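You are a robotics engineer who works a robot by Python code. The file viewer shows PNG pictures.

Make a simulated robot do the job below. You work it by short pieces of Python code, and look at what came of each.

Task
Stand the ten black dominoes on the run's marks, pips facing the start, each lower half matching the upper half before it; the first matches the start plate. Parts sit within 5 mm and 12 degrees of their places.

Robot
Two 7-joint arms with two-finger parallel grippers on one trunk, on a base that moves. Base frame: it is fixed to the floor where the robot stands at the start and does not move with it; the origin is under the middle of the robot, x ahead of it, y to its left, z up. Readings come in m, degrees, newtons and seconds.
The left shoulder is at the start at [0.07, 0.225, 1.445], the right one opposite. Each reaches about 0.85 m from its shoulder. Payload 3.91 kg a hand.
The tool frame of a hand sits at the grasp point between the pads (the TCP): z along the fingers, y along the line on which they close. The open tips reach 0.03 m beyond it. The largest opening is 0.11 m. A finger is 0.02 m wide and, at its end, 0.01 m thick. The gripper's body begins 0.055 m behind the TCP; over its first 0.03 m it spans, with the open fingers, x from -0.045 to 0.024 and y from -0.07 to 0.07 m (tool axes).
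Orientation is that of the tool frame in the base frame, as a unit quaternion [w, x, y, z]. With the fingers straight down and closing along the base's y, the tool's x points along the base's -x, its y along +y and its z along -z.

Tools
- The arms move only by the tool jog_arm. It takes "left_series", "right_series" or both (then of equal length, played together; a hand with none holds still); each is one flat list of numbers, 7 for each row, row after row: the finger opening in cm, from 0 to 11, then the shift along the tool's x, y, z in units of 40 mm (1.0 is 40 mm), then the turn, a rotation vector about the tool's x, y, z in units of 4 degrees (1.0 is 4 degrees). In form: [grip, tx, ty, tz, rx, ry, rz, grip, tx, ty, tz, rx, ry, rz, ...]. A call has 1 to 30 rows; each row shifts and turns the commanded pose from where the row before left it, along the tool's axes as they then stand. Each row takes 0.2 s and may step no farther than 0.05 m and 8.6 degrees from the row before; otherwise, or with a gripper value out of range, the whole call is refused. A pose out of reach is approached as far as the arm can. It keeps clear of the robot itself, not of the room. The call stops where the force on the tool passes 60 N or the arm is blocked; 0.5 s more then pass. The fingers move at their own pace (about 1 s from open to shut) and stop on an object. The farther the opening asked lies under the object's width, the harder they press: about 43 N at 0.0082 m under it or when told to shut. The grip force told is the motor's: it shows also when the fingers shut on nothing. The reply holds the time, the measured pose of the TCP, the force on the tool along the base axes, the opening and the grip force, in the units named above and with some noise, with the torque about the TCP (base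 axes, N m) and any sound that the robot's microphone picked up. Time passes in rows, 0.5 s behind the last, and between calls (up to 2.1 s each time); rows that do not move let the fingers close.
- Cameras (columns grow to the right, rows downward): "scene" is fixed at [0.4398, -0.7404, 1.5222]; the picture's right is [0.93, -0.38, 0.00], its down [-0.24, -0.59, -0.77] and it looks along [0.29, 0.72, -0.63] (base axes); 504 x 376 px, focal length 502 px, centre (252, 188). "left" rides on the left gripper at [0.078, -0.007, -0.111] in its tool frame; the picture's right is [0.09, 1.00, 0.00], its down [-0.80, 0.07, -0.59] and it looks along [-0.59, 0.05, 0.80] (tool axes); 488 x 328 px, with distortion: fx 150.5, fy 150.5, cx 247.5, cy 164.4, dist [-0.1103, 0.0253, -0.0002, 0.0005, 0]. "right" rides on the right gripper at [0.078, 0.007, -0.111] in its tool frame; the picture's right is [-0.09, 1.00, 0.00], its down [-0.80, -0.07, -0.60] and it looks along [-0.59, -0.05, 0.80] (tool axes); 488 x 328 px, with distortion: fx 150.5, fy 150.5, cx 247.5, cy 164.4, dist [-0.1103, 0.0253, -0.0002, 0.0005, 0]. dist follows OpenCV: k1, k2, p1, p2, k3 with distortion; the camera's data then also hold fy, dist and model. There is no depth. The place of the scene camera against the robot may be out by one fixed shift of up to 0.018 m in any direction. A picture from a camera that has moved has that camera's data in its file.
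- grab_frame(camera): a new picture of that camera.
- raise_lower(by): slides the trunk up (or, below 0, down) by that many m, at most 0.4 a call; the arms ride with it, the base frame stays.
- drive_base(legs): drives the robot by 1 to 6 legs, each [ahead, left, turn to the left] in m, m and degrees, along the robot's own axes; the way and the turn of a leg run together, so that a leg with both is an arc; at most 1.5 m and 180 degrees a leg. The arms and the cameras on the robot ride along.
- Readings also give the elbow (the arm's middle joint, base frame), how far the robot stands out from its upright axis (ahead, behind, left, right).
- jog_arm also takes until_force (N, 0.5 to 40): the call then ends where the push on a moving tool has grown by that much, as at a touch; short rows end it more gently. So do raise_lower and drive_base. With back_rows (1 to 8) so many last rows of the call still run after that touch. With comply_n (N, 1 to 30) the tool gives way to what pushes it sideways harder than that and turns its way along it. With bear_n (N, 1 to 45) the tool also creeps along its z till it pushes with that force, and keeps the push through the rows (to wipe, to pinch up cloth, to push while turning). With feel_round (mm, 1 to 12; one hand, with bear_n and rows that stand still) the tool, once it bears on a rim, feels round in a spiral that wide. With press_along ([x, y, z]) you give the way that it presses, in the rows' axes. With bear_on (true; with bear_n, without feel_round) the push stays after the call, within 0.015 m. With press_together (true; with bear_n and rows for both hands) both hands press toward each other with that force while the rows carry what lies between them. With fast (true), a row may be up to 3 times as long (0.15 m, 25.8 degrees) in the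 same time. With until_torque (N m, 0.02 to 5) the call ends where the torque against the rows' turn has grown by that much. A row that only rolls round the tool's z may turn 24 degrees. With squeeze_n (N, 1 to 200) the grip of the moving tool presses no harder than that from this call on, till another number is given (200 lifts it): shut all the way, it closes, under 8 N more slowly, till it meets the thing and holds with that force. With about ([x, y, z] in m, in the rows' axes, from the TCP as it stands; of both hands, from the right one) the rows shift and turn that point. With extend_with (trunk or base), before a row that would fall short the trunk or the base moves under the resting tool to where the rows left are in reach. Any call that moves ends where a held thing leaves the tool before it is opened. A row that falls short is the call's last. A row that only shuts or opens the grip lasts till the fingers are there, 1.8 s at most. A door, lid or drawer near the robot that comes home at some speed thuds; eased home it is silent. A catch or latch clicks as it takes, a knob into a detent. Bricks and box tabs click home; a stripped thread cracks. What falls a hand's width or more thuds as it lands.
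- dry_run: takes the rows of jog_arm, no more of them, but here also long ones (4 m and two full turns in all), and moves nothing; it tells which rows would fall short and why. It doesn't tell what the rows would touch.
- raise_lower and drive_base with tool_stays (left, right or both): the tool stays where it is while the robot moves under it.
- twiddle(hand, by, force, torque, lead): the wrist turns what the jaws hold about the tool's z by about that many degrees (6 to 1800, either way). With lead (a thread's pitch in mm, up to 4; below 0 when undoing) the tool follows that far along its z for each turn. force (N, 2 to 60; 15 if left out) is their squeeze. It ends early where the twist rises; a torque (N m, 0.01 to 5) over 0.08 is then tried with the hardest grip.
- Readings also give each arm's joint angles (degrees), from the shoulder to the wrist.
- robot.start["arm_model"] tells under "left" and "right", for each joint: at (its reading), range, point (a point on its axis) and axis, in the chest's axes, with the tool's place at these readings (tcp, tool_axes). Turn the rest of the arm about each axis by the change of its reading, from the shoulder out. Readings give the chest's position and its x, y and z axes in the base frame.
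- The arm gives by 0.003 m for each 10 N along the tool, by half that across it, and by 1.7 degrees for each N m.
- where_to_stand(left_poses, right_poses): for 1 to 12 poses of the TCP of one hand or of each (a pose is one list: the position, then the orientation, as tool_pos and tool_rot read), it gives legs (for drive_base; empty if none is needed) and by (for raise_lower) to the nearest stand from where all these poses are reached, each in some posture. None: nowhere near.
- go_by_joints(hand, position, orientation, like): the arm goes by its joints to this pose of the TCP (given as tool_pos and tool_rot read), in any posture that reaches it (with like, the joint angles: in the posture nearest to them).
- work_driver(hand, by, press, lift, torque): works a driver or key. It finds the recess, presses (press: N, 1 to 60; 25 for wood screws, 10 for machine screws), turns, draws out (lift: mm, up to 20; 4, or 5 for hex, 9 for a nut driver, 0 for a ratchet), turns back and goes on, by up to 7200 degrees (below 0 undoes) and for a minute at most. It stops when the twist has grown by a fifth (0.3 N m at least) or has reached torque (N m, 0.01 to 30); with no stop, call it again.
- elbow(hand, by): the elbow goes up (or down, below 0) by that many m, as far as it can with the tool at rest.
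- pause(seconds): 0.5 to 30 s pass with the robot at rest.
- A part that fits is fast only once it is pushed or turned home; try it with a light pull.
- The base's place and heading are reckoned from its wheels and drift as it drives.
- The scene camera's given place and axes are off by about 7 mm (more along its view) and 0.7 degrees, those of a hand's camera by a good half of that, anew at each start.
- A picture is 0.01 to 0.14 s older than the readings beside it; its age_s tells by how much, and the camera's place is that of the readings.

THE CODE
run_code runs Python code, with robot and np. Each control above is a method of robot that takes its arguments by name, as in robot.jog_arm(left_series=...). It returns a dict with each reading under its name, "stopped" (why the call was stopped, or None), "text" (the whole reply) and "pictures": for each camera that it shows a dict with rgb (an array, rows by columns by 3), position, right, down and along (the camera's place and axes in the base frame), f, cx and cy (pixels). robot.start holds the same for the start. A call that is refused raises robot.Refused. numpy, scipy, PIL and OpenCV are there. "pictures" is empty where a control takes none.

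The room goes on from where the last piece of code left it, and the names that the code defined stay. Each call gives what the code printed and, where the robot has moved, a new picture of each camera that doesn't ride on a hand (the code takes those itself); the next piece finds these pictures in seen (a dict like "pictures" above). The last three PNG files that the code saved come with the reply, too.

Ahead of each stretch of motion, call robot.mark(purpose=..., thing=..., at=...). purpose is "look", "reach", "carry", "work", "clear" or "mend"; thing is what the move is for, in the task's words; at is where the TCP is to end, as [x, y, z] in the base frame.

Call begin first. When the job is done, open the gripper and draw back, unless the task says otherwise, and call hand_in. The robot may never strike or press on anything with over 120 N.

Request:
begin()

```text
The code runs in /workdir/runs/start0.
t: 0.0
left_tool_pos: [0.4075, 0.2669, 1.1004]
left_tool_rot: [0.0, -0.001, 1.0, -0.001]
left_ft_force: [0.0, 0.3, 0.8]
left_torque: [0.01, 0.01, -0.02]
left_opening: 0.1099
left_finger_force: 0.0
left_joint angles: [72.3, 62.4, -84.4, 112.7, -83.7, -11.5, 139.4]
left_elbow: [0.2212, 0.4811, 1.3966]
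right_tool_pos: [0.3617, -0.1001, 1.0414]
right_tool_rot: [-0.001, 0.001, 1.0, -0.001]
right_ft_force: [0.1, 0.1, -0.3]
right_torque: [-0.02, -0.03, 0.01]
right_opening: 0.1101
right_finger_force: 0.0
right_joint angles: [-11.7, -1.3, -16.9, 117.5, -15.7, -107.2, 31.3]
right_elbow: [0.0282, -0.2133, 1.1466]
trunk travel left (down, up): [-0.94, 0.0]
robot x, y, heading: [0.0028, -0.0025, -0.4]
stands out: [0.477, 0.265, 0.553, 0.279]
chest position: [0.005, 0.0021, 1.4456]
chest axes: [[1.0, 0.0, -0.0029], [0.0, 1.0, -0.0012], [0.0029, 0.0012, 1.0]]
at 0 s; pictures: scene
```

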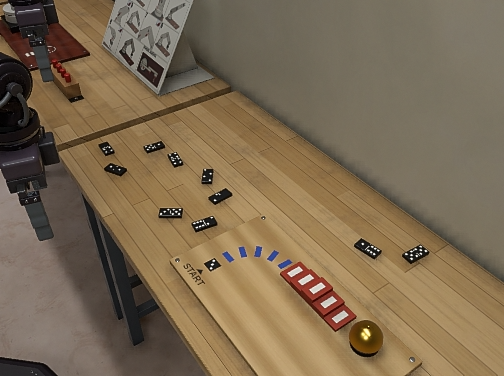

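```python
import numpy as np, cv2, json
from PIL import Image
print(robot.start.keys())
print({k:v for k,v in robot.start.items() if k not in ('pictures',)})
P={}
for c in ['scene','left','right']:
    r=robot.grab_frame(camera=c)
    print(r['text'])
    p=r['pictures'][c]; P[c]=p
    print({k:v for k,v in p.items() if k!='rgb'})
    im=Image.fromarray(p['rgb']); im.resize((im.width*3,im.height*3),Image.LANCZOS).save(f'{c}.png')
```

```text
dict_keys(['stopped', 'text', 't', 'left_tool_pos', 'left_tool_rot', 'left_ft_force', 'left_torque', 'left_opening', 'left_finger_force', 'left_joint angles', 'left_elbow', 'right_tool_pos', 'right_tool_rot', 'right_ft_force', 'right_torque', 'right_opening', 'right_finger_force', 'right_joint angles', 'right_elbow', 'trunk travel left (down, up)', 'robot x, y, heading', 'stands out', 'chest position', 'chest axes', 'pictures', 'arm_model'])
{'stopped': None, 'text': 't: 0.0\nleft_tool_pos: [0.4075, 0.2669, 1.1004]\nleft_tool_rot: [0.0, -0.001, 1.0, -0.001]\nleft_ft_force: [0.0, 0.3, 0.8]\nleft_torque: [0.01, 0.01, -0.02]\nleft_opening: 0.1099\nleft_finger_force: 0.0\nleft_joint angles: [72.3, 62.4, -84.4, 112.7, -83.7, -11.5, 139.4]\nleft_elbow: [0.2212, 0.4811, 1.3966]\nright_tool_pos: [0.3617, -0.1001, 1.0414]\nright_tool_rot: [-0.001, 0.001, 1.0, -0.001]\nright_ft_force: [0.1, 0.1, -0.3]\nright_torque: [-0.02, -0.03, 0.01]\nright_opening: 0.1101\nright_finger_force: 0.0\nright_joint angles: [-11.7, -1.3, -16.9, 117.5, -15.7, -107.2, 31.3]\nright_elbow: [0.0282, -0.2133, 1.1466]\ntrunk travel left (down, up): [-0.94, 0.0]\nrobot x, y, heading: [0.0028, -0.0025, -0.4]\nstands out: [0.477, 0.265, 0.553, 0.279]\nchest position: [0.005, 0.0021, 1.4456]\nchest axes: [[1.0, 0.0, -0.0029], [0.0, 1.0, -0.0012], [0.0029, 0.0012, 1.0]]', 't':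 0.0, 'left_tool_pos': [0.4075, 0.2669, 1.1004], 'left_tool_rot': [0.0, -0.001, 1.0, -0.001], 'left_ft_force': [0.0, 0.3, 0.8], 'left_torque': [0.01, 0.01, -0.02], 'left_opening': 0.1099, 'left_finger_force': 0.0, 'left_joint angles': [72.3, 62.4, -84.4, 112.7, -83.7, -11.5, 139.4], 'left_elbow': [0.2212, 0.4811, 1.3966], 'right_tool_pos': [0.3617, -0.1001, 1.0414], 'right_tool_rot': [-0.001, 0.001, 1.0, -0.001], 'right_ft_force': [0.1, 0.1, -0.3], 'right_torque': [-0.02, -0.03, 0.01], 'right_opening': 0.1101, 'right_finger_force': 0.0, 'right_joint angles': [-11.7, -1.3, -16.9, 117.5, -15.7, -107.2, 31.3], 'right_elbow': [0.0282, -0.2133, 1.1466], 'trunk travel left (down, up)': [-0.94, 0.0], 'robot x, y, heading': [0.0028, -0.0025, -0.4], 'stands out': [0.477, 0.265, 0.553, 0.279], 'chest position': [0.005, 0.0021, 1.4456], 'chest axes': [[1.0, 0.0, -0.0029], [0.0, 1.0, -0.0012], [0.0029, 0.0012, 1.0]], 'arm_model': {'left': {'at': [72.3, 62.35, -84.38, 112.72, -83.67, -11.45, 139.39], 'range': [[-66.0, 170.0], [-23.0, 147.0], [-147.0, 147.0], [2.0, 144.0], [-84.0, 84.0], [-115.0, 115.0], [-172.0, 172.0]], 'point': [[0.0658, 0.1532, 0.0006], [0.0658, 0.2232, 0.0007], [0.1056, 0.303, -0.0118], [0.216, 0.4798, -0.0444], [0.4109, 0.2737, -0.0784], [0.3999, 0.2641, -0.152], [0.4002, 0.2641, -0.207]], 'axis': [[0.0, -1.0, -0.0012], [0.3012, -0.0012, 0.9536], [-0.4425, -0.886, 0.1387], [-0.2171, -0.0442, -0.9752], [-0.7442, -0.639, 0.1947], [-0.6518, 0.7584, -0.0024], [-0.0046, -0.0008, 1.0]], 'slides': [False, False, False, False, False, False, False], 'tcp': [0.4008, 0.2642, -0.342], 'tool_axes': [[-1.0, -0.0012, -0.0046], [-0.0012, 1.0, 0.0008], [0.0046, 0.0008, -1.0]]}, 'right': {'at': [-11.69, -1.26, -16.87, 117.51, -15.67, -107.15, 31.32], 'range': [[-66.0, 170.0], [-23.0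, 147.0], [-147.0, 147.0], [2.0, 144.0], [-84.0, 84.0], [-115.0, 115.0], [-172.0, 172.0]], 'point': [[0.0658, -0.1568, 0.0002], [0.0658, -0.2268, 0.0001], [0.0479, -0.2247, -0.0881], [0.0247, -0.214, -0.2975], [0.2935, -0.1406, -0.2343], [0.3546, -0.1033, -0.2118], [0.3548, -0.1033, -0.2668]], 'axis': [[0.0, -1.0, -0.0012], [-0.9798, -0.0002, 0.1998], [-0.1997, 0.0231, -0.9796], [0.2802, -0.9566, -0.0797], [0.2565, 0.1546, -0.9541], [0.5197, -0.8544, 0.0013], [0.0048, 0.0014, -1.0]], 'slides': [False, False, False, False, False, False, False], 'tcp': [0.3555, -0.1031, -0.4018], 'tool_axes': [[-1.0, 0.0001, -0.0048], [0.0001, 1.0, 0.0014], [0.0048, 0.0014, -1.0]]}}}
taken
{'position': array([ 0.4398, -0.7404,  1.5222]), 'right': array([ 0.9265, -0.3762,  0.    ]), 'down': array([-0.2385, -0.5873, -0.7735]), 'along': array([ 0.291 ,  0.7166, -0.6338]), 'f': 501.6, 'cx': 252.0, 'cy': 188.0, 'age_s': 0.076}
taken
{'position': array([0.3288, 0.2599, 1.2107]), 'right': array([-0.0885,  0.9961, -0.0017]), 'down': array([0.8027, 0.0724, 0.592 ]), 'along': array([ 0.5899,  0.051 , -0.8059]), 'f': 150.5, 'cx': 247.5, 'cy': 164.4, 'fy': 150.5, 'dist': array([-0.1103,  0.0253, -0.0002,  0.0005,  0.    ]), 'model': 'radial', 'age_s': 0.049}
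taken
{'position': array([ 0.2838, -0.0919,  1.1525]), 'right': array([ 9.000e-02,  9.959e-01, -7.000e-04]), 'down': array([ 0.8017, -0.072 ,  0.5934]), 'along': array([ 0.5909, -0.054 , -0.8049]), 'f': 150.5, 'cx': 247.5, 'cy': 164.4, 'fy': 150.5, 'dist': array([-0.1103,  0.0253, -0.0002,  0.0005,  0.    ]), 'model': 'radial', 'age_s': 0.034}
at 0 s; pictures: scene.png, left.png, right.png
```

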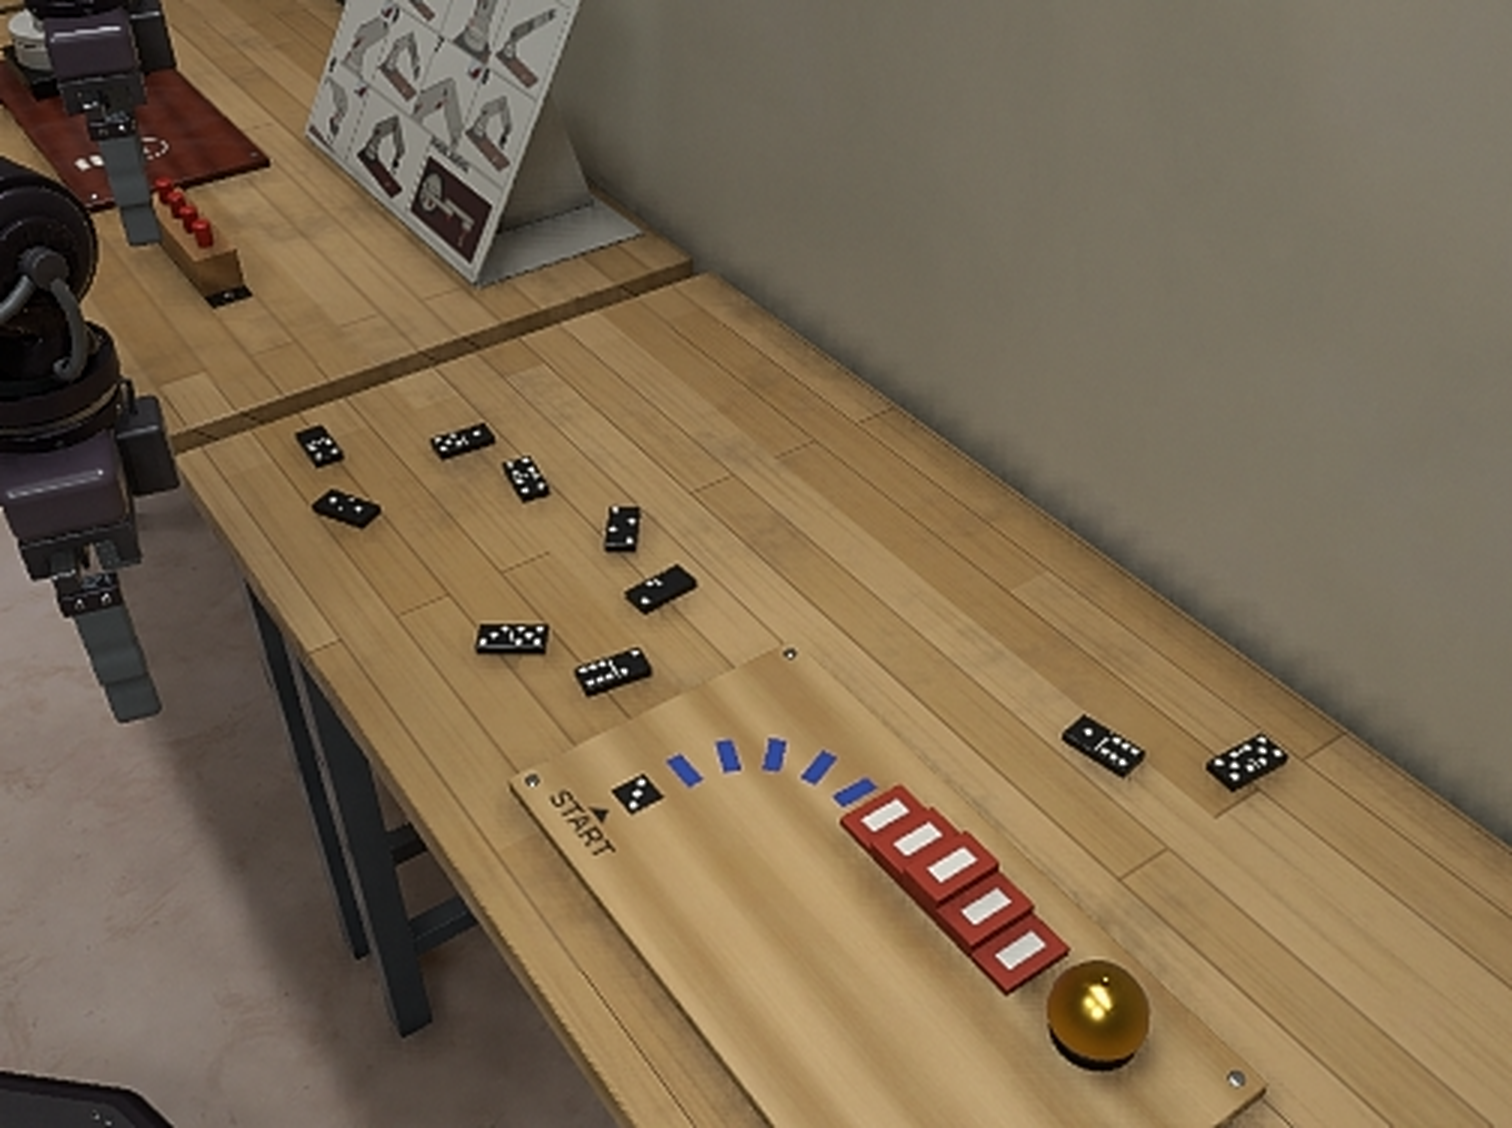

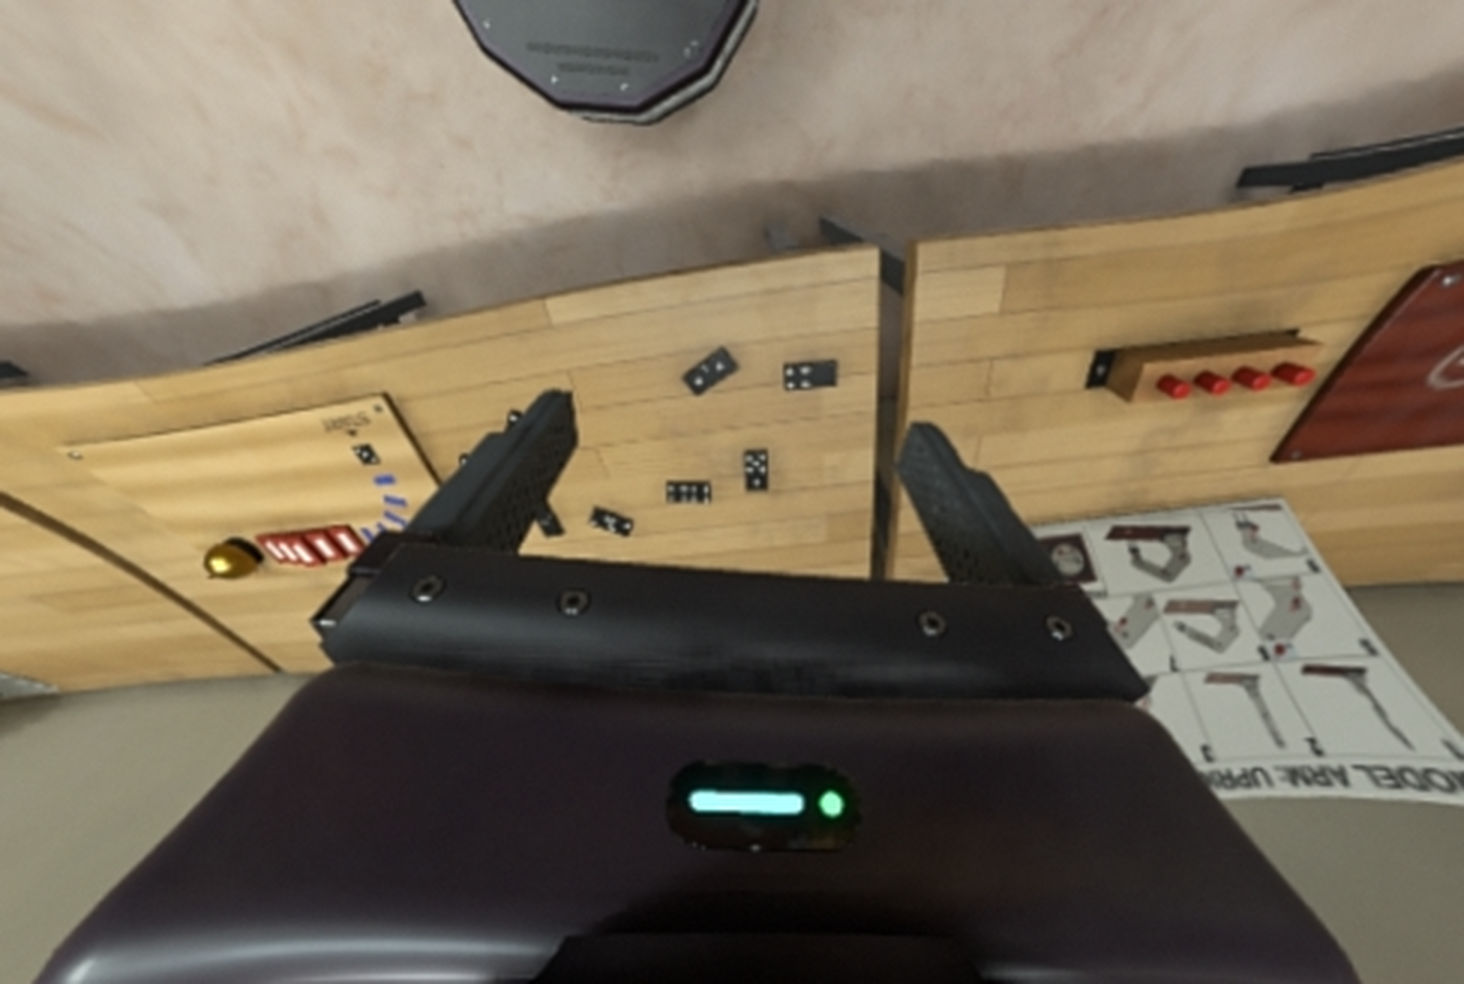

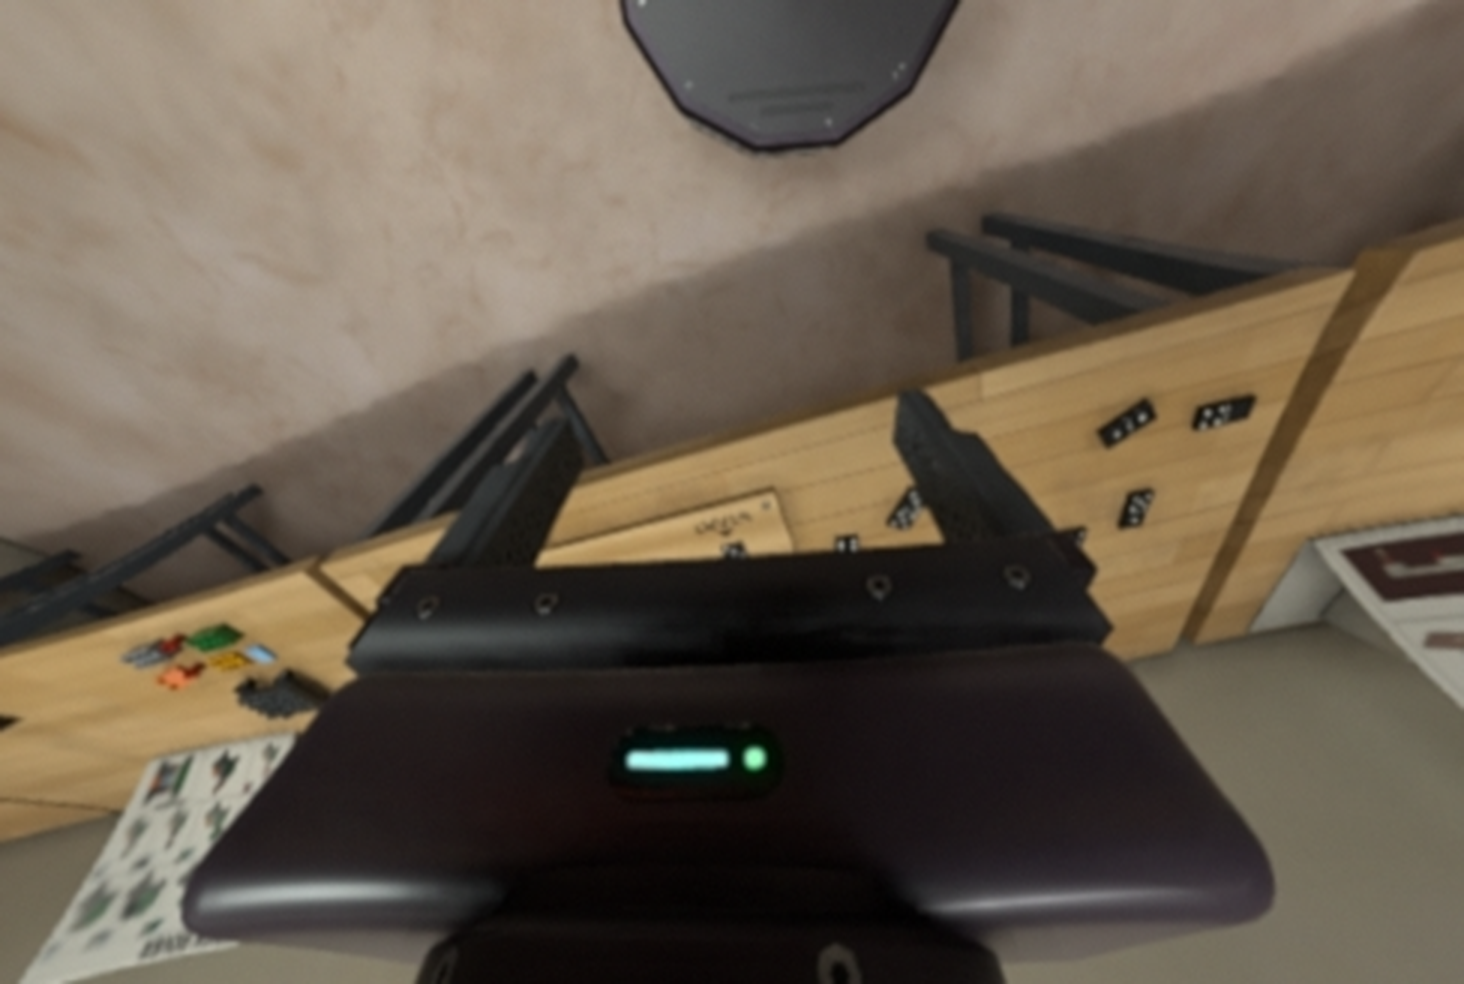

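```python
def grab(c,n=1):
    acc=None
    for i in range(n):
        p=robot.grab_frame(camera=c)['pictures'][c]
        a=p['rgb'].astype(np.float64)
        acc=a if acc is None else acc+a
    p=dict(p); p['rgb']=acc/n
    return p
S0=grab('scene',16); L0=grab('left',12); R0=grab('right',12)
def crop(p,x0,y0,x1,y1,s,name=None,interp=cv2.INTER_CUBIC):
    a=p['rgb'][y0:y1,x0:x1].astype(np.float32)
    a=cv2.resize(a,None,fx=s,fy=s,interpolation=interp)
    a=np.clip(a,0,255).astype(np.uint8)
    if name: Image.fromarray(a).save(name)
    return a
crop(S0,90,130,245,245,9,'a.png');crop(S0,160,205,430,376,5,'b.png');crop(S0,345,230,440,270,14,'c.png')
print(robot.grab_frame(camera='scene')['text'])
```

```text
taken
at 0 s; pictures: a.png, b.png, c.png
```

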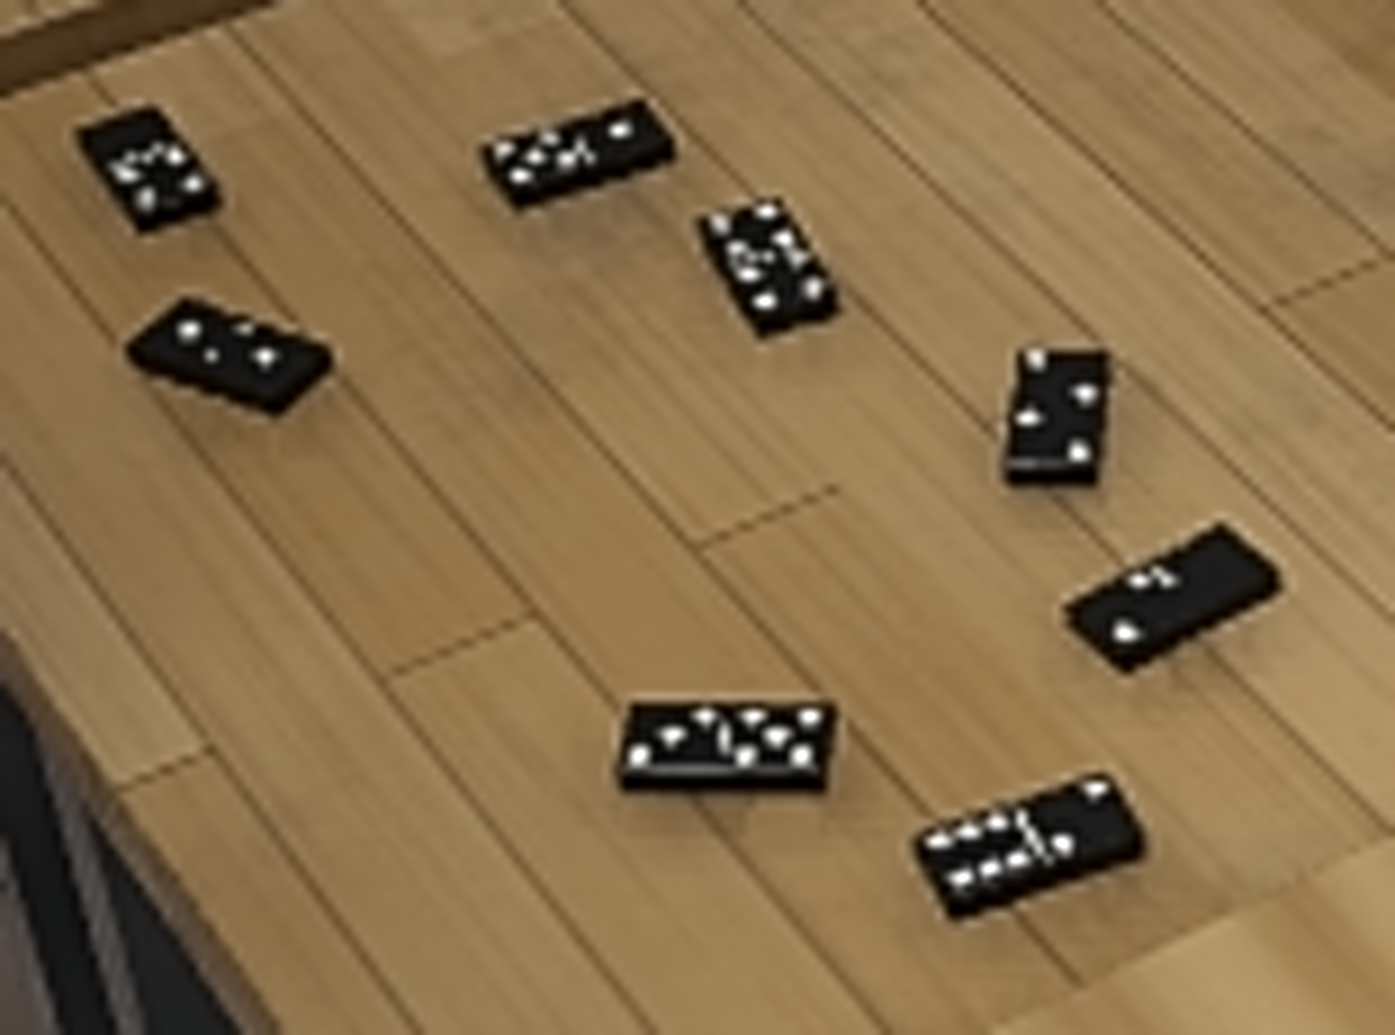

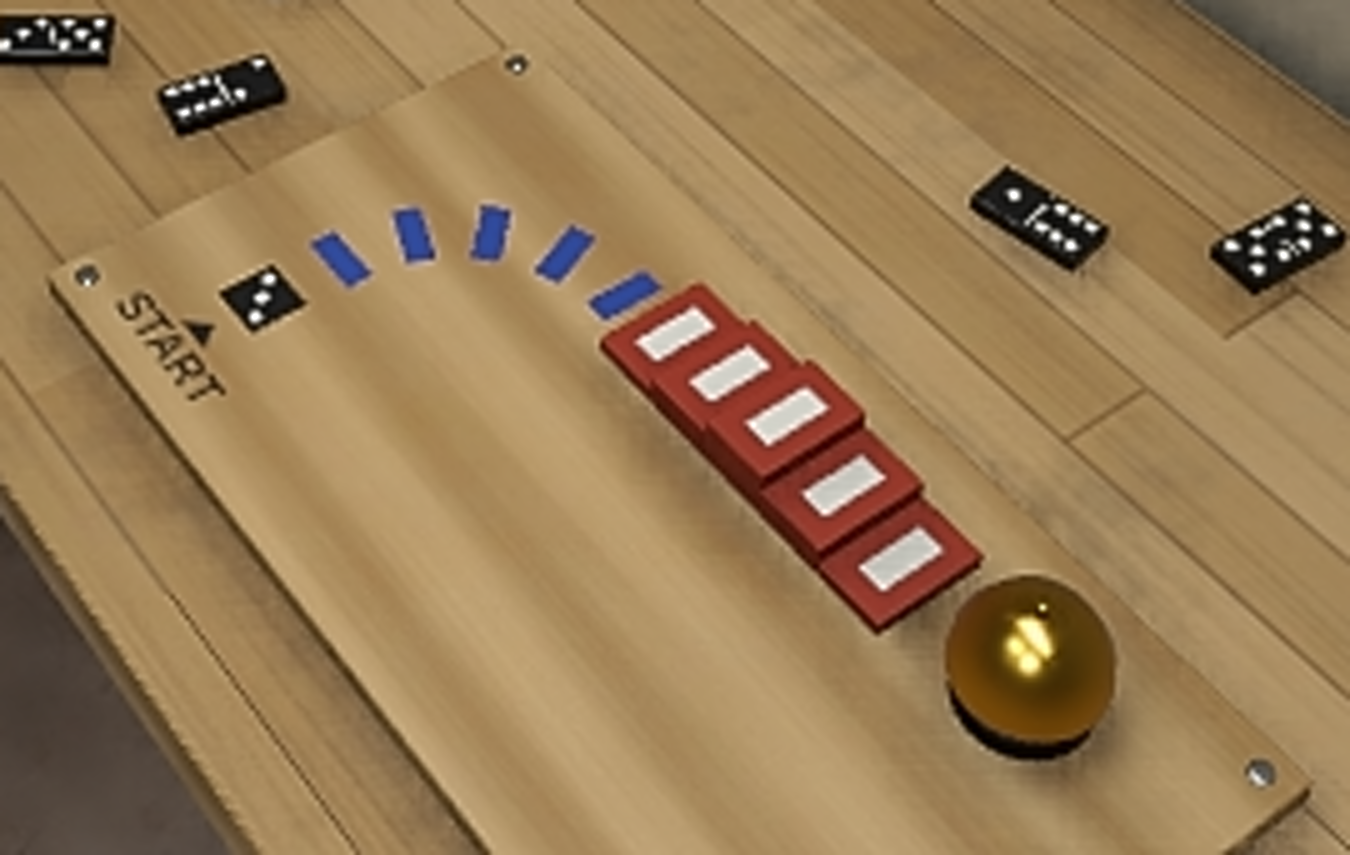

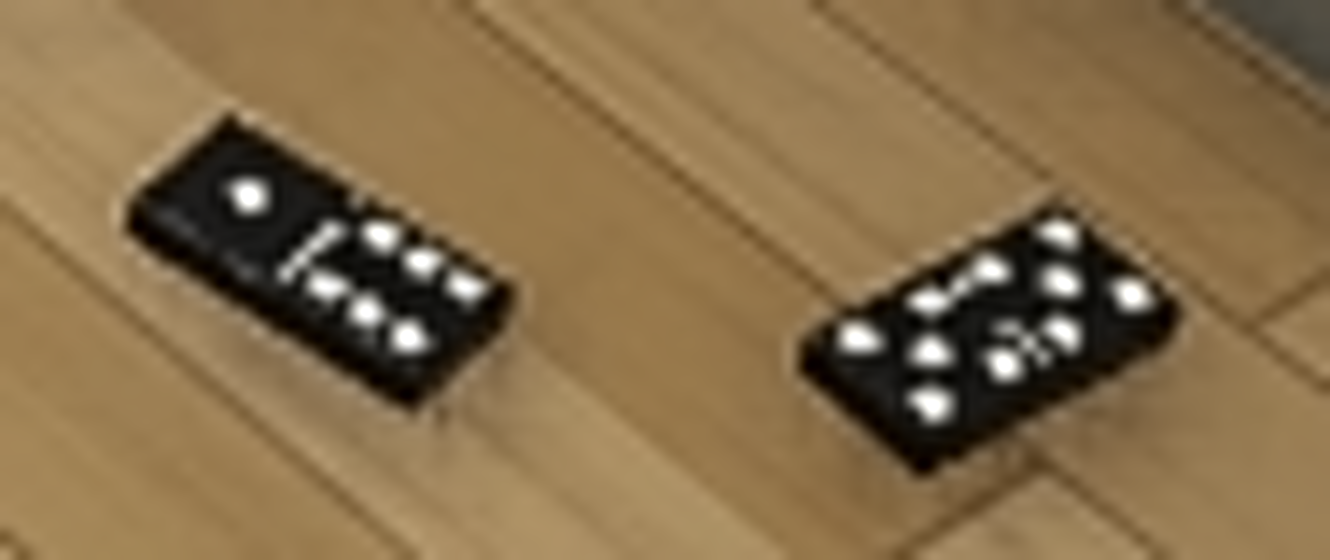

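```python
crop(L0,160,100,300,190,10,'a.png');crop(L0,10,120,160,200,9,'b.png');crop(R0,220,110,440,200,6,'c.png')
```

```text
at 0 s; pictures: a.png, b.png, c.png
```

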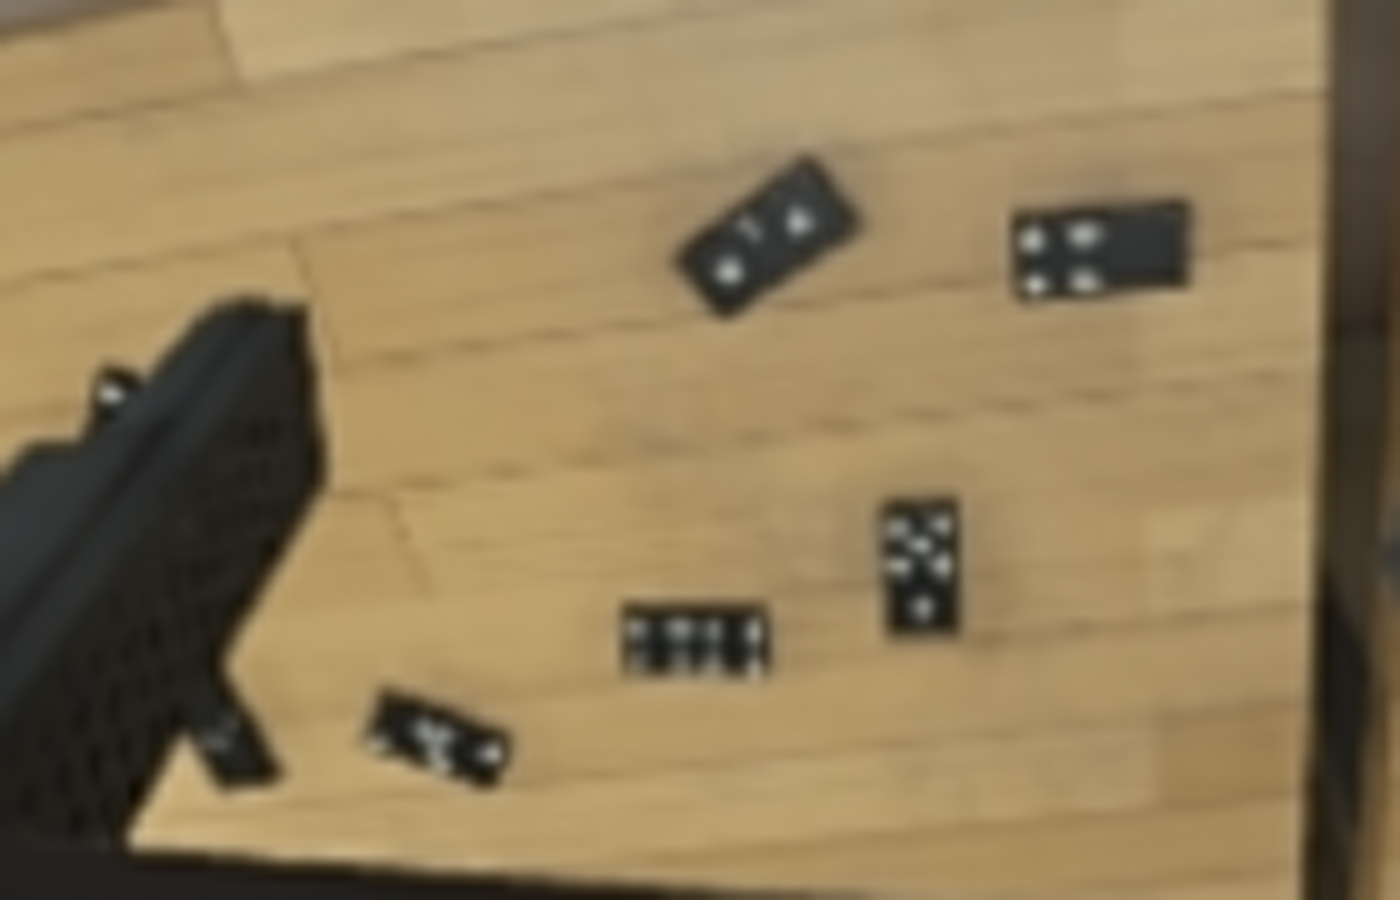

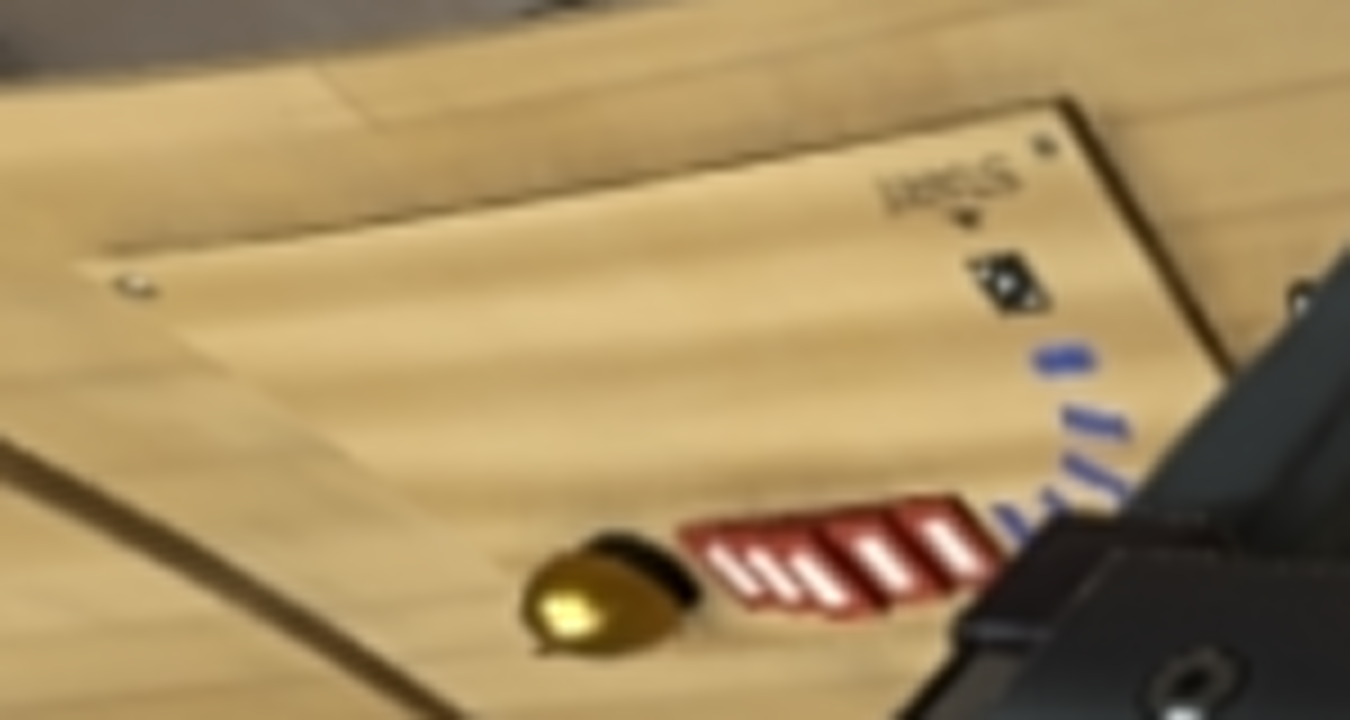

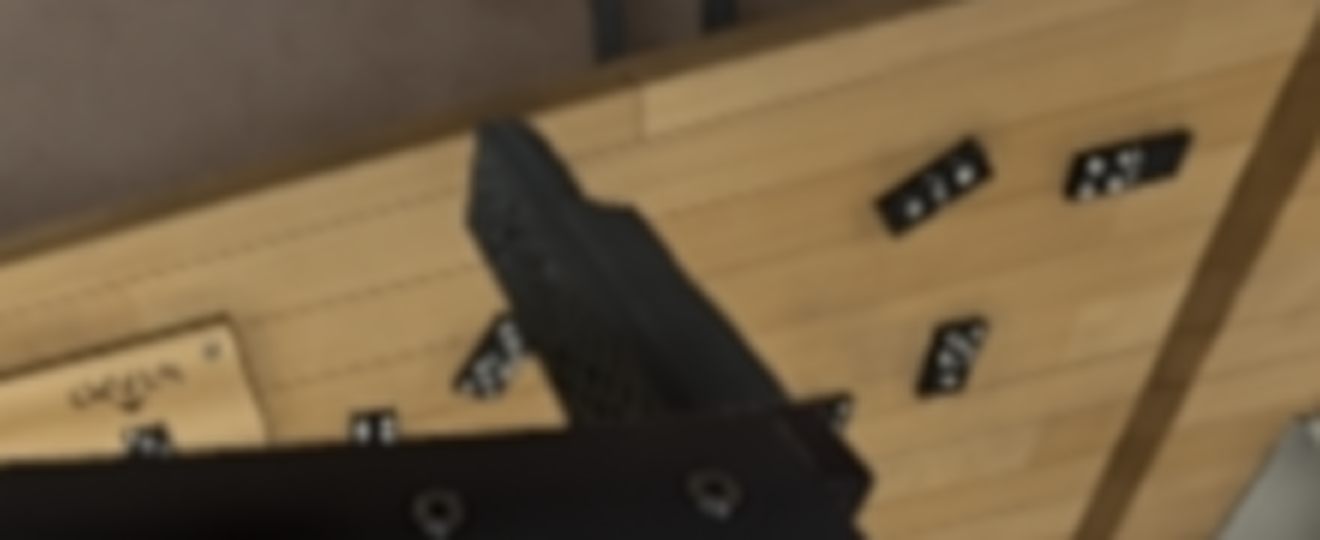

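```python
from scipy.spatial.transform import Rotation as Rot
from scipy.optimize import least_squares
def camR(p): 
    M=np.array([p['right'],p['down'],p['along']]).T
    U,_,Vt=np.linalg.svd(M); return U@Vt
def undist(p,uv):
    uv=np.atleast_2d(np.array(uv,float))
    x=(uv[:,0]-p['cx'])/p['f']; y=(uv[:,1]-p['cy'])/p.get('fy',p['f'])
    if 'dist' in p:
        k1,k2,p1,p2,k3=p['dist']; xd,yd=x.copy(),y.copy()
        for i in range(50):
            r2=x*x+y*y; rad=1+k1*r2+k2*r2*r2+k3*r2**3
            x=(xd-(2*p1*x*y+p2*(r2+2*x*x)))/rad; y=(yd-(p1*(r2+2*y*y)+2*p2*x*y))/rad
    return np.stack([x,y,np.ones_like(x)],1)
def ray(p,uv):
    d=undist(p,uv)@camR(p).T
    return d/np.linalg.norm(d,axis=1,keepdims=True)
def proj(p,X):
    X=np.atleast_2d(X); c=(X-p['position'])@camR(p)
    x=c[:,0]/c[:,2]; y=c[:,1]/c[:,2]
    if 'dist' in p:
        k1,k2,p1,p2,k3=p['dist']; r2=x*x+y*y; rad=1+k1*r2+k2*r2*r2+k3*r2**3
        x,y=x*rad+2*p1*x*y+p2*(r2+2*x*x), y*rad+p1*(r2+2*y*y)+2*p2*x*y
    return np.stack([p['cx']+p['f']*x,p['cy']+p.get('fy',p['f'])*y],1)
def onz(p,uv,z):
    d=ray(p,uv); t=(z-p['position'][2])/d[:,2]
    return p['position']+d*t[:,None]
def tri(obs):
    A=np.zeros((3,3));b=np.zeros(3)
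    for p,uv in obs:
        d=ray(p,uv)[0]; M=np.eye(3)-np.outer(d,d); A+=M; b+=M@p['position']
    X=np.linalg.solve(A,b)
    return X,[np.round(proj(p,X)[0]-uv,1) for p,uv in obs]
sa=lambda X,Y:(90+X/9,130+Y/9); sb=lambda X,Y:(160+X/5,205+Y/5); sc=lambda X,Y:(345+X/14,230+Y/14)
la=lambda X,Y:(160+X/10,100+Y/10); lb=lambda X,Y:(10+X/9,120+Y/9); ra=lambda X,Y:(220+X/6,110+Y/6)
T={'B1':[(S0,sa(189,329)),(L0,la(798,221)),(R0,ra(966,174))],
'B2':[(S0,sa(265,356)),(L0,la(729,271)),(R0,ra(911,207))],
'C1':[(S0,sa(621,130)),(L0,la(923,607))],
'C5':[(S0,sa(536,156)),(L0,la(920,545)),(R0,ra(950,367))],
'plate':[(S0,sb(262,298)),(L0,lb(1008,283))],
'screw':[(S0,sb(87,276)),(L0,lb(1044,147)),(R0,ra(211,351))],
'm1':[(S0,sb(341,259)),(L0,lb(1064,359))],
'm2':[(S0,sb(414,235)),(L0,lb(1096,423))],
'm6':[(S0,sb(675,334)),(L0,lb(950,548))],
'm7':[(S0,sb(729,373)),(L0,lb(883,562))],
'm8':[(S0,sb(787,417)),(L0,lb(818,580))],
'm9':[(S0,sb(844,486)),(L0,lb(770,574))],
'm10':[(S0,sb(901,559)),(L0,lb(730,567))],
}
np.set_printoptions(precision=4,suppress=True,linewidth=160)
for k,o in T.items(): print(k,*tri(o))
for k in ['B1','B2','C5','screw']: print(k,*tri(T[k][1:]))
```

```text
B1 [0.4826 0.2522 0.8138] [array([-1.7,  2.1]), array([0.2, 1.5]), array([0.7, 0.7])]
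B2 [0.4991 0.2336 0.8127] [array([-1.6,  2.3]), array([0.2, 1.4]), array([1. , 0.8])]
C1 [0.6097 0.3008 0.8136] [array([-1.4,  1.7]), array([0.3, 1.7])]
C5 [0.5882 0.2939 0.815 ] [array([0. , 1.7]), array([-0.8,  2.4]), array([ 1.8, -1.7])]
plate [ 0.6049 -0.1294  0.8196] [array([-1.8,  1.6]), array([0.4, 1.3])]
screw [ 0.5474 -0.0935  0.8182] [array([-2. ,  1.9]), array([0.4, 1.1]), array([0.2, 0.5])]
m1 [ 0.639  -0.1213  0.8184] [array([-1.8,  1.7]), array([0.3, 1.3])]
m2 [ 0.6694 -0.1201  0.8182] [array([-1.6,  1.7]), array([0.3, 1.2])]
m6 [ 0.7373 -0.2085  0.8266] [array([-1.3,  1.6]), array([0.2, 1. ])]
m7 [ 0.7434 -0.2375  0.8333] [array([-1.6,  1.9]), array([0.2, 1.1])]
m8 [ 0.7508 -0.2668  0.8395] [array([-1.5,  1.8]), array([0.2, 1. ])]
m9 [ 0.7566 -0.2968  0.8341] [array([-1.7,  2.1]), array([0.3, 1.1])]
m10 [ 0.7629 -0.3256  0.8267] [array([-1.8,  2.2]), array([0.3, 1.2])]
B1 [0.4803 0.2511 0.8117] [array([-0.1,  0.4]), array([ 0.1, -0.4])]
B2 [0.4973 0.2326 0.8095] [array([-0.1,  0.3]), array([ 0.1, -0.4])]
C5 [0.5907 0.2947 0.8092] [array([-0.7,  2.1]), array([ 0.5, -2.2])]
screw [ 0.5445 -0.094   0.8182] [array([-0.1,  0.2]), array([ 0. , -0.3])]
at 0 s; pictures: none, as the robot has not moved
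```

```python
def topdown(p,z,x0,x1,y0,y1,res,name=None,grid=0.05):
    # image up = +x, left = +y
    xs=np.arange(x1,x0,-res); ys=np.arange(y1,y0,-res)
    XX,YY=np.meshgrid(xs,ys,indexing='ij')
    W=np.stack([XX.ravel(),YY.ravel(),np.full(XX.size,z)],1)
    uv=proj(p,W)-0.5
    behind=((W-p['position'])@p['along'])<0.01
    uv[behind]=-100
    im=cv2.remap(p['rgb'].astype(np.float32),uv[:,0].reshape(XX.shape).astype(np.float32),uv[:,1].reshape(XX.shape).astype(np.float32),cv2.INTER_CUBIC)
    im=np.clip(im,0,255).astype(np.uint8).copy()
    if grid:
        for x in np.arange(np.ceil(x0/grid)*grid,x1,grid):
            r=int(round((x1-x)/res)); cv2.line(im,(0,r),(12,r),(0,255,255),1); cv2.putText(im,f'{x:.2f}',(14,r+4),0,0.4,(0,255,255),1)
            for y in np.arange(np.ceil(y0/grid)*grid,y1,grid):
                c=int(round((y1-y)/res)); cv2.circle(im,(c,r),1,(0,255,255),-1)
        for y in np.arange(np.ceil(y0/grid)*grid,y1,grid):
            c=int(round((y1-y)/res)); cv2.putText(im,f'{y:.2f}',(c-14,12),0,0.4,(0,255,255),1)
    if name: Image.fromarray(im).save(name)
    return im
topdown(S0,0.815,0.35,1.1,-0.55,0.55,0.0008,'a.png');
topdown(L0,0.812,0.2,1.1,-0.65,0.75,0.001,'b.png');
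```

```text
at 0 s; pictures: a.png, b.png
```

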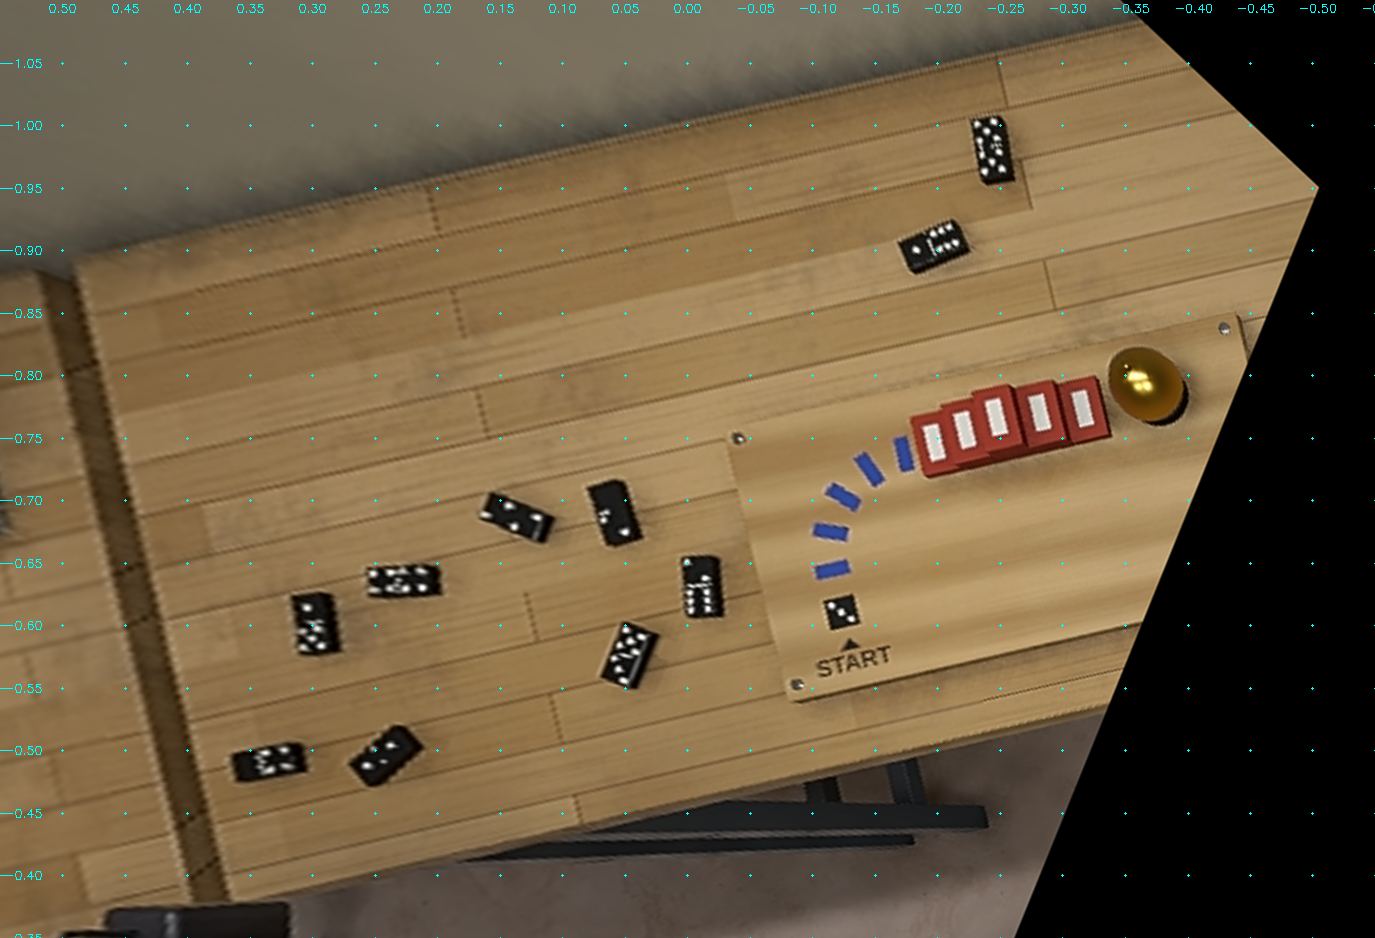

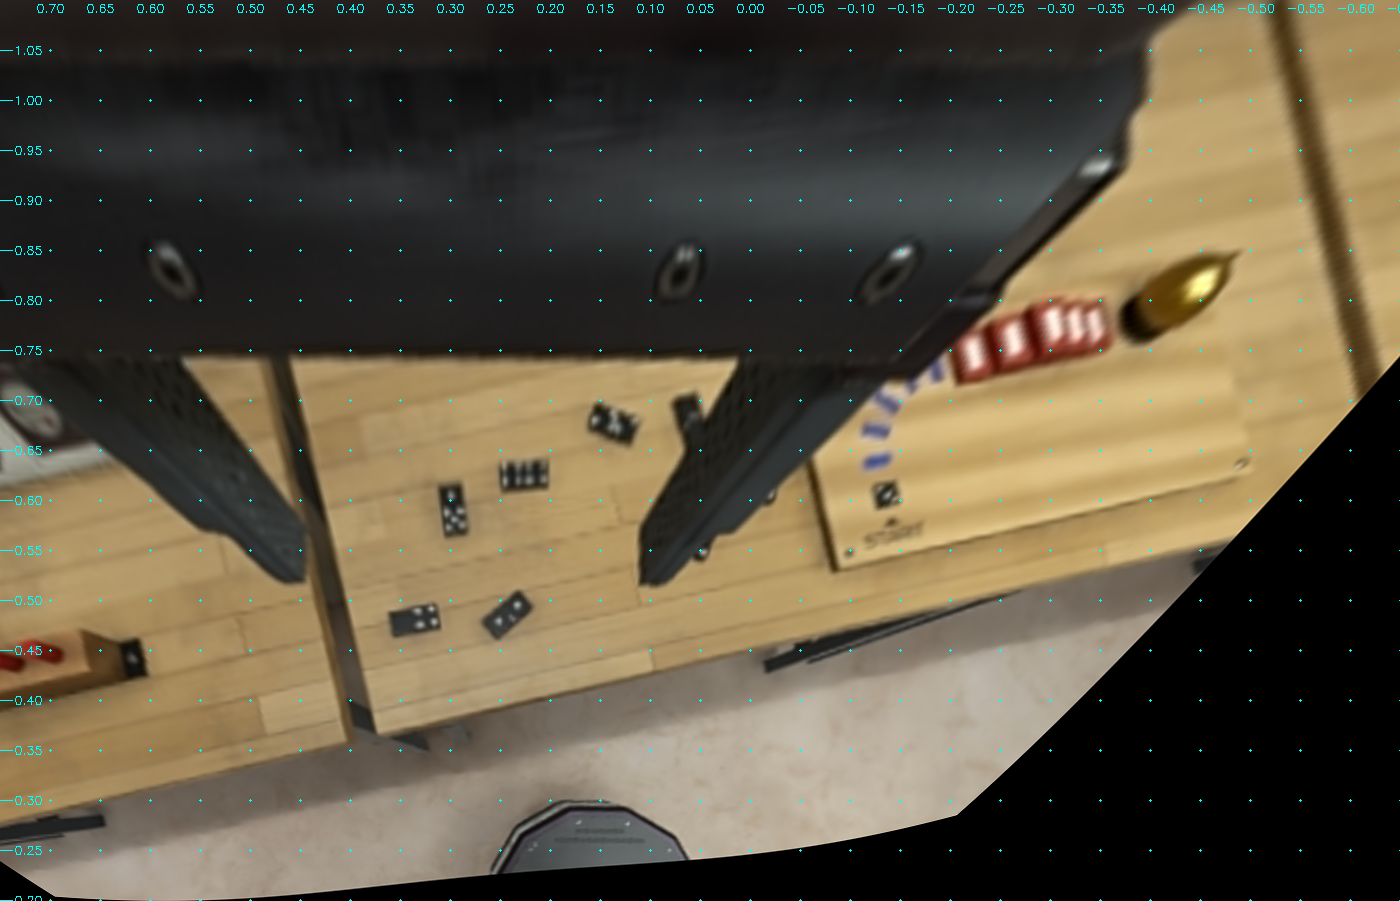

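```python
import time, os
print(os.cpu_count())
AM=robot.start['arm_model']
class Arm:
    def __init__(s,m):
        s.q0=np.radians(m['at']); s.rng=np.radians(m['range']); s.p=np.array(m['point']); a=np.array(m['axis']); s.a=a/np.linalg.norm(a,axis=1,keepdims=True)
        s.t=np.array(m['tcp']); M=np.array(m['tool_axes']).T; U,_,Vt=np.linalg.svd(M); s.R=U@Vt
        s.K=np.array([[[0,-v[2],v[1]],[v[2],0,-v[0]],[-v[1],v[0],0]] for v in s.a]); s.K2=s.K@s.K
    def fk(s,q):
        q=np.atleast_2d(q); n=len(q); d=q-s.q0
        R=np.tile(np.eye(3),(n,1,1)); t=np.zeros((n,3)); pts=[];axs=[]
        for i in range(7):
            pts.append(R@s.p[i]+t); axs.append(R@s.a[i])
            Ri=np.eye(3)+np.sin(d[:,i])[:,None,None]*s.K[i]+(1-np.cos(d[:,i]))[:,None,None]*s.K2[i]
            ti=s.p[i]-Ri@s.p[i]
            t=np.einsum('nij,nj->ni',R,ti)+t; R=R@Ri
        return R@s.t+t,R@s.R,np.stack(pts,1),np.stack(axs,1)
    def ik(s,P,Rt,q,it=60,margin=0.0):
        q=q.copy(); lo=s.rng[:,0]+margin; hi=s.rng[:,1]-margin
        for k in range(it):
            p,R,pts,axs=s.fk(q)
            e=np.concatenate([P-p,0.25*Rot.from_matrix(Rt@R.transpose(0,2,1)).as_rotvec()],1)
            J=np.concatenate([np.cross(axs,p[:,None]-pts),0.25*axs],2).transpose(0,2,1)
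            g=np.einsum('nij,ni->nj',J,e)
            act=~(((q<=lo+1e-6)&(g<0))|((q>=hi-1e-6)&(g>0)))
            J=J*act[:,None,:]
            lam=1e-4+0.3*(e**2).sum(1)
            dq=np.einsum('nji,nj->ni',J,np.linalg.solve(J@J.transpose(0,2,1)+lam[:,None,None]*np.eye(6),e[...,None])[...,0])
            q=np.clip(q+dq,lo,hi)
        p,R,pts,axs=s.fk(q)
        e=np.concatenate([P-p,0.25*Rot.from_matrix(Rt@R.transpose(0,2,1)).as_rotvec()],1)
        return q,np.linalg.norm(e,axis=1),pts
ARM={h:Arm(AM[h]) for h in ('left','right')}
for h in ARM:
    p,R,pts,axs=ARM[h].fk(np.zeros(7)); print(h,p,R[0],pts[0],axs[0],sep='\n')
```

```text
2
left
[[ 0.0683  0.2244 -0.8494]]
[[-1.      0.0001  0.0028]
 [ 0.0001  1.      0.0013]
 [-0.0028  0.0013 -1.    ]]
[[ 0.0658  0.1532  0.0006]
 [ 0.0658  0.2232  0.0007]
 [ 0.0661  0.2234 -0.0894]
 [ 0.0868  0.2236 -0.2993]
 [ 0.0676  0.224  -0.5844]
 [ 0.0678  0.2241 -0.6594]
 [ 0.068   0.2242 -0.7144]]
[[ 0.     -1.     -0.0012]
 [ 1.     -0.0001  0.003 ]
 [-0.0029 -0.0012  1.    ]
 [-0.0001 -1.     -0.0013]
 [ 1.     -0.0001  0.0029]
 [-0.0001 -1.     -0.0013]
 [-0.0028 -0.0013  1.    ]]
right
[[ 0.0683 -0.2257 -0.85  ]]
[[-1.     -0.0002  0.0028]
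 [-0.0002  1.      0.0012]
 [-0.0028  0.0012 -1.    ]]
[[ 0.0658 -0.1568  0.0002]
 [ 0.0658 -0.2268  0.0001]
 [ 0.0661 -0.2267 -0.0899]
 [ 0.0867 -0.2264 -0.2999]
 [ 0.0675 -0.2261 -0.5849]
 [ 0.0678 -0.2259 -0.66  ]
 [ 0.0678 -0.2259 -0.715 ]]
[[ 0.     -1.     -0.0012]
 [-1.      0.     -0.0029]
 [ 0.0029  0.0011 -1.    ]
 [ 0.0001 -1.     -0.0012]
 [-1.     -0.0001 -0.0028]
 [ 0.0001 -1.     -0.0012]
 [ 0.0028  0.0012 -1.    ]]
at 0 s; pictures: none, as the robot has not moved
```

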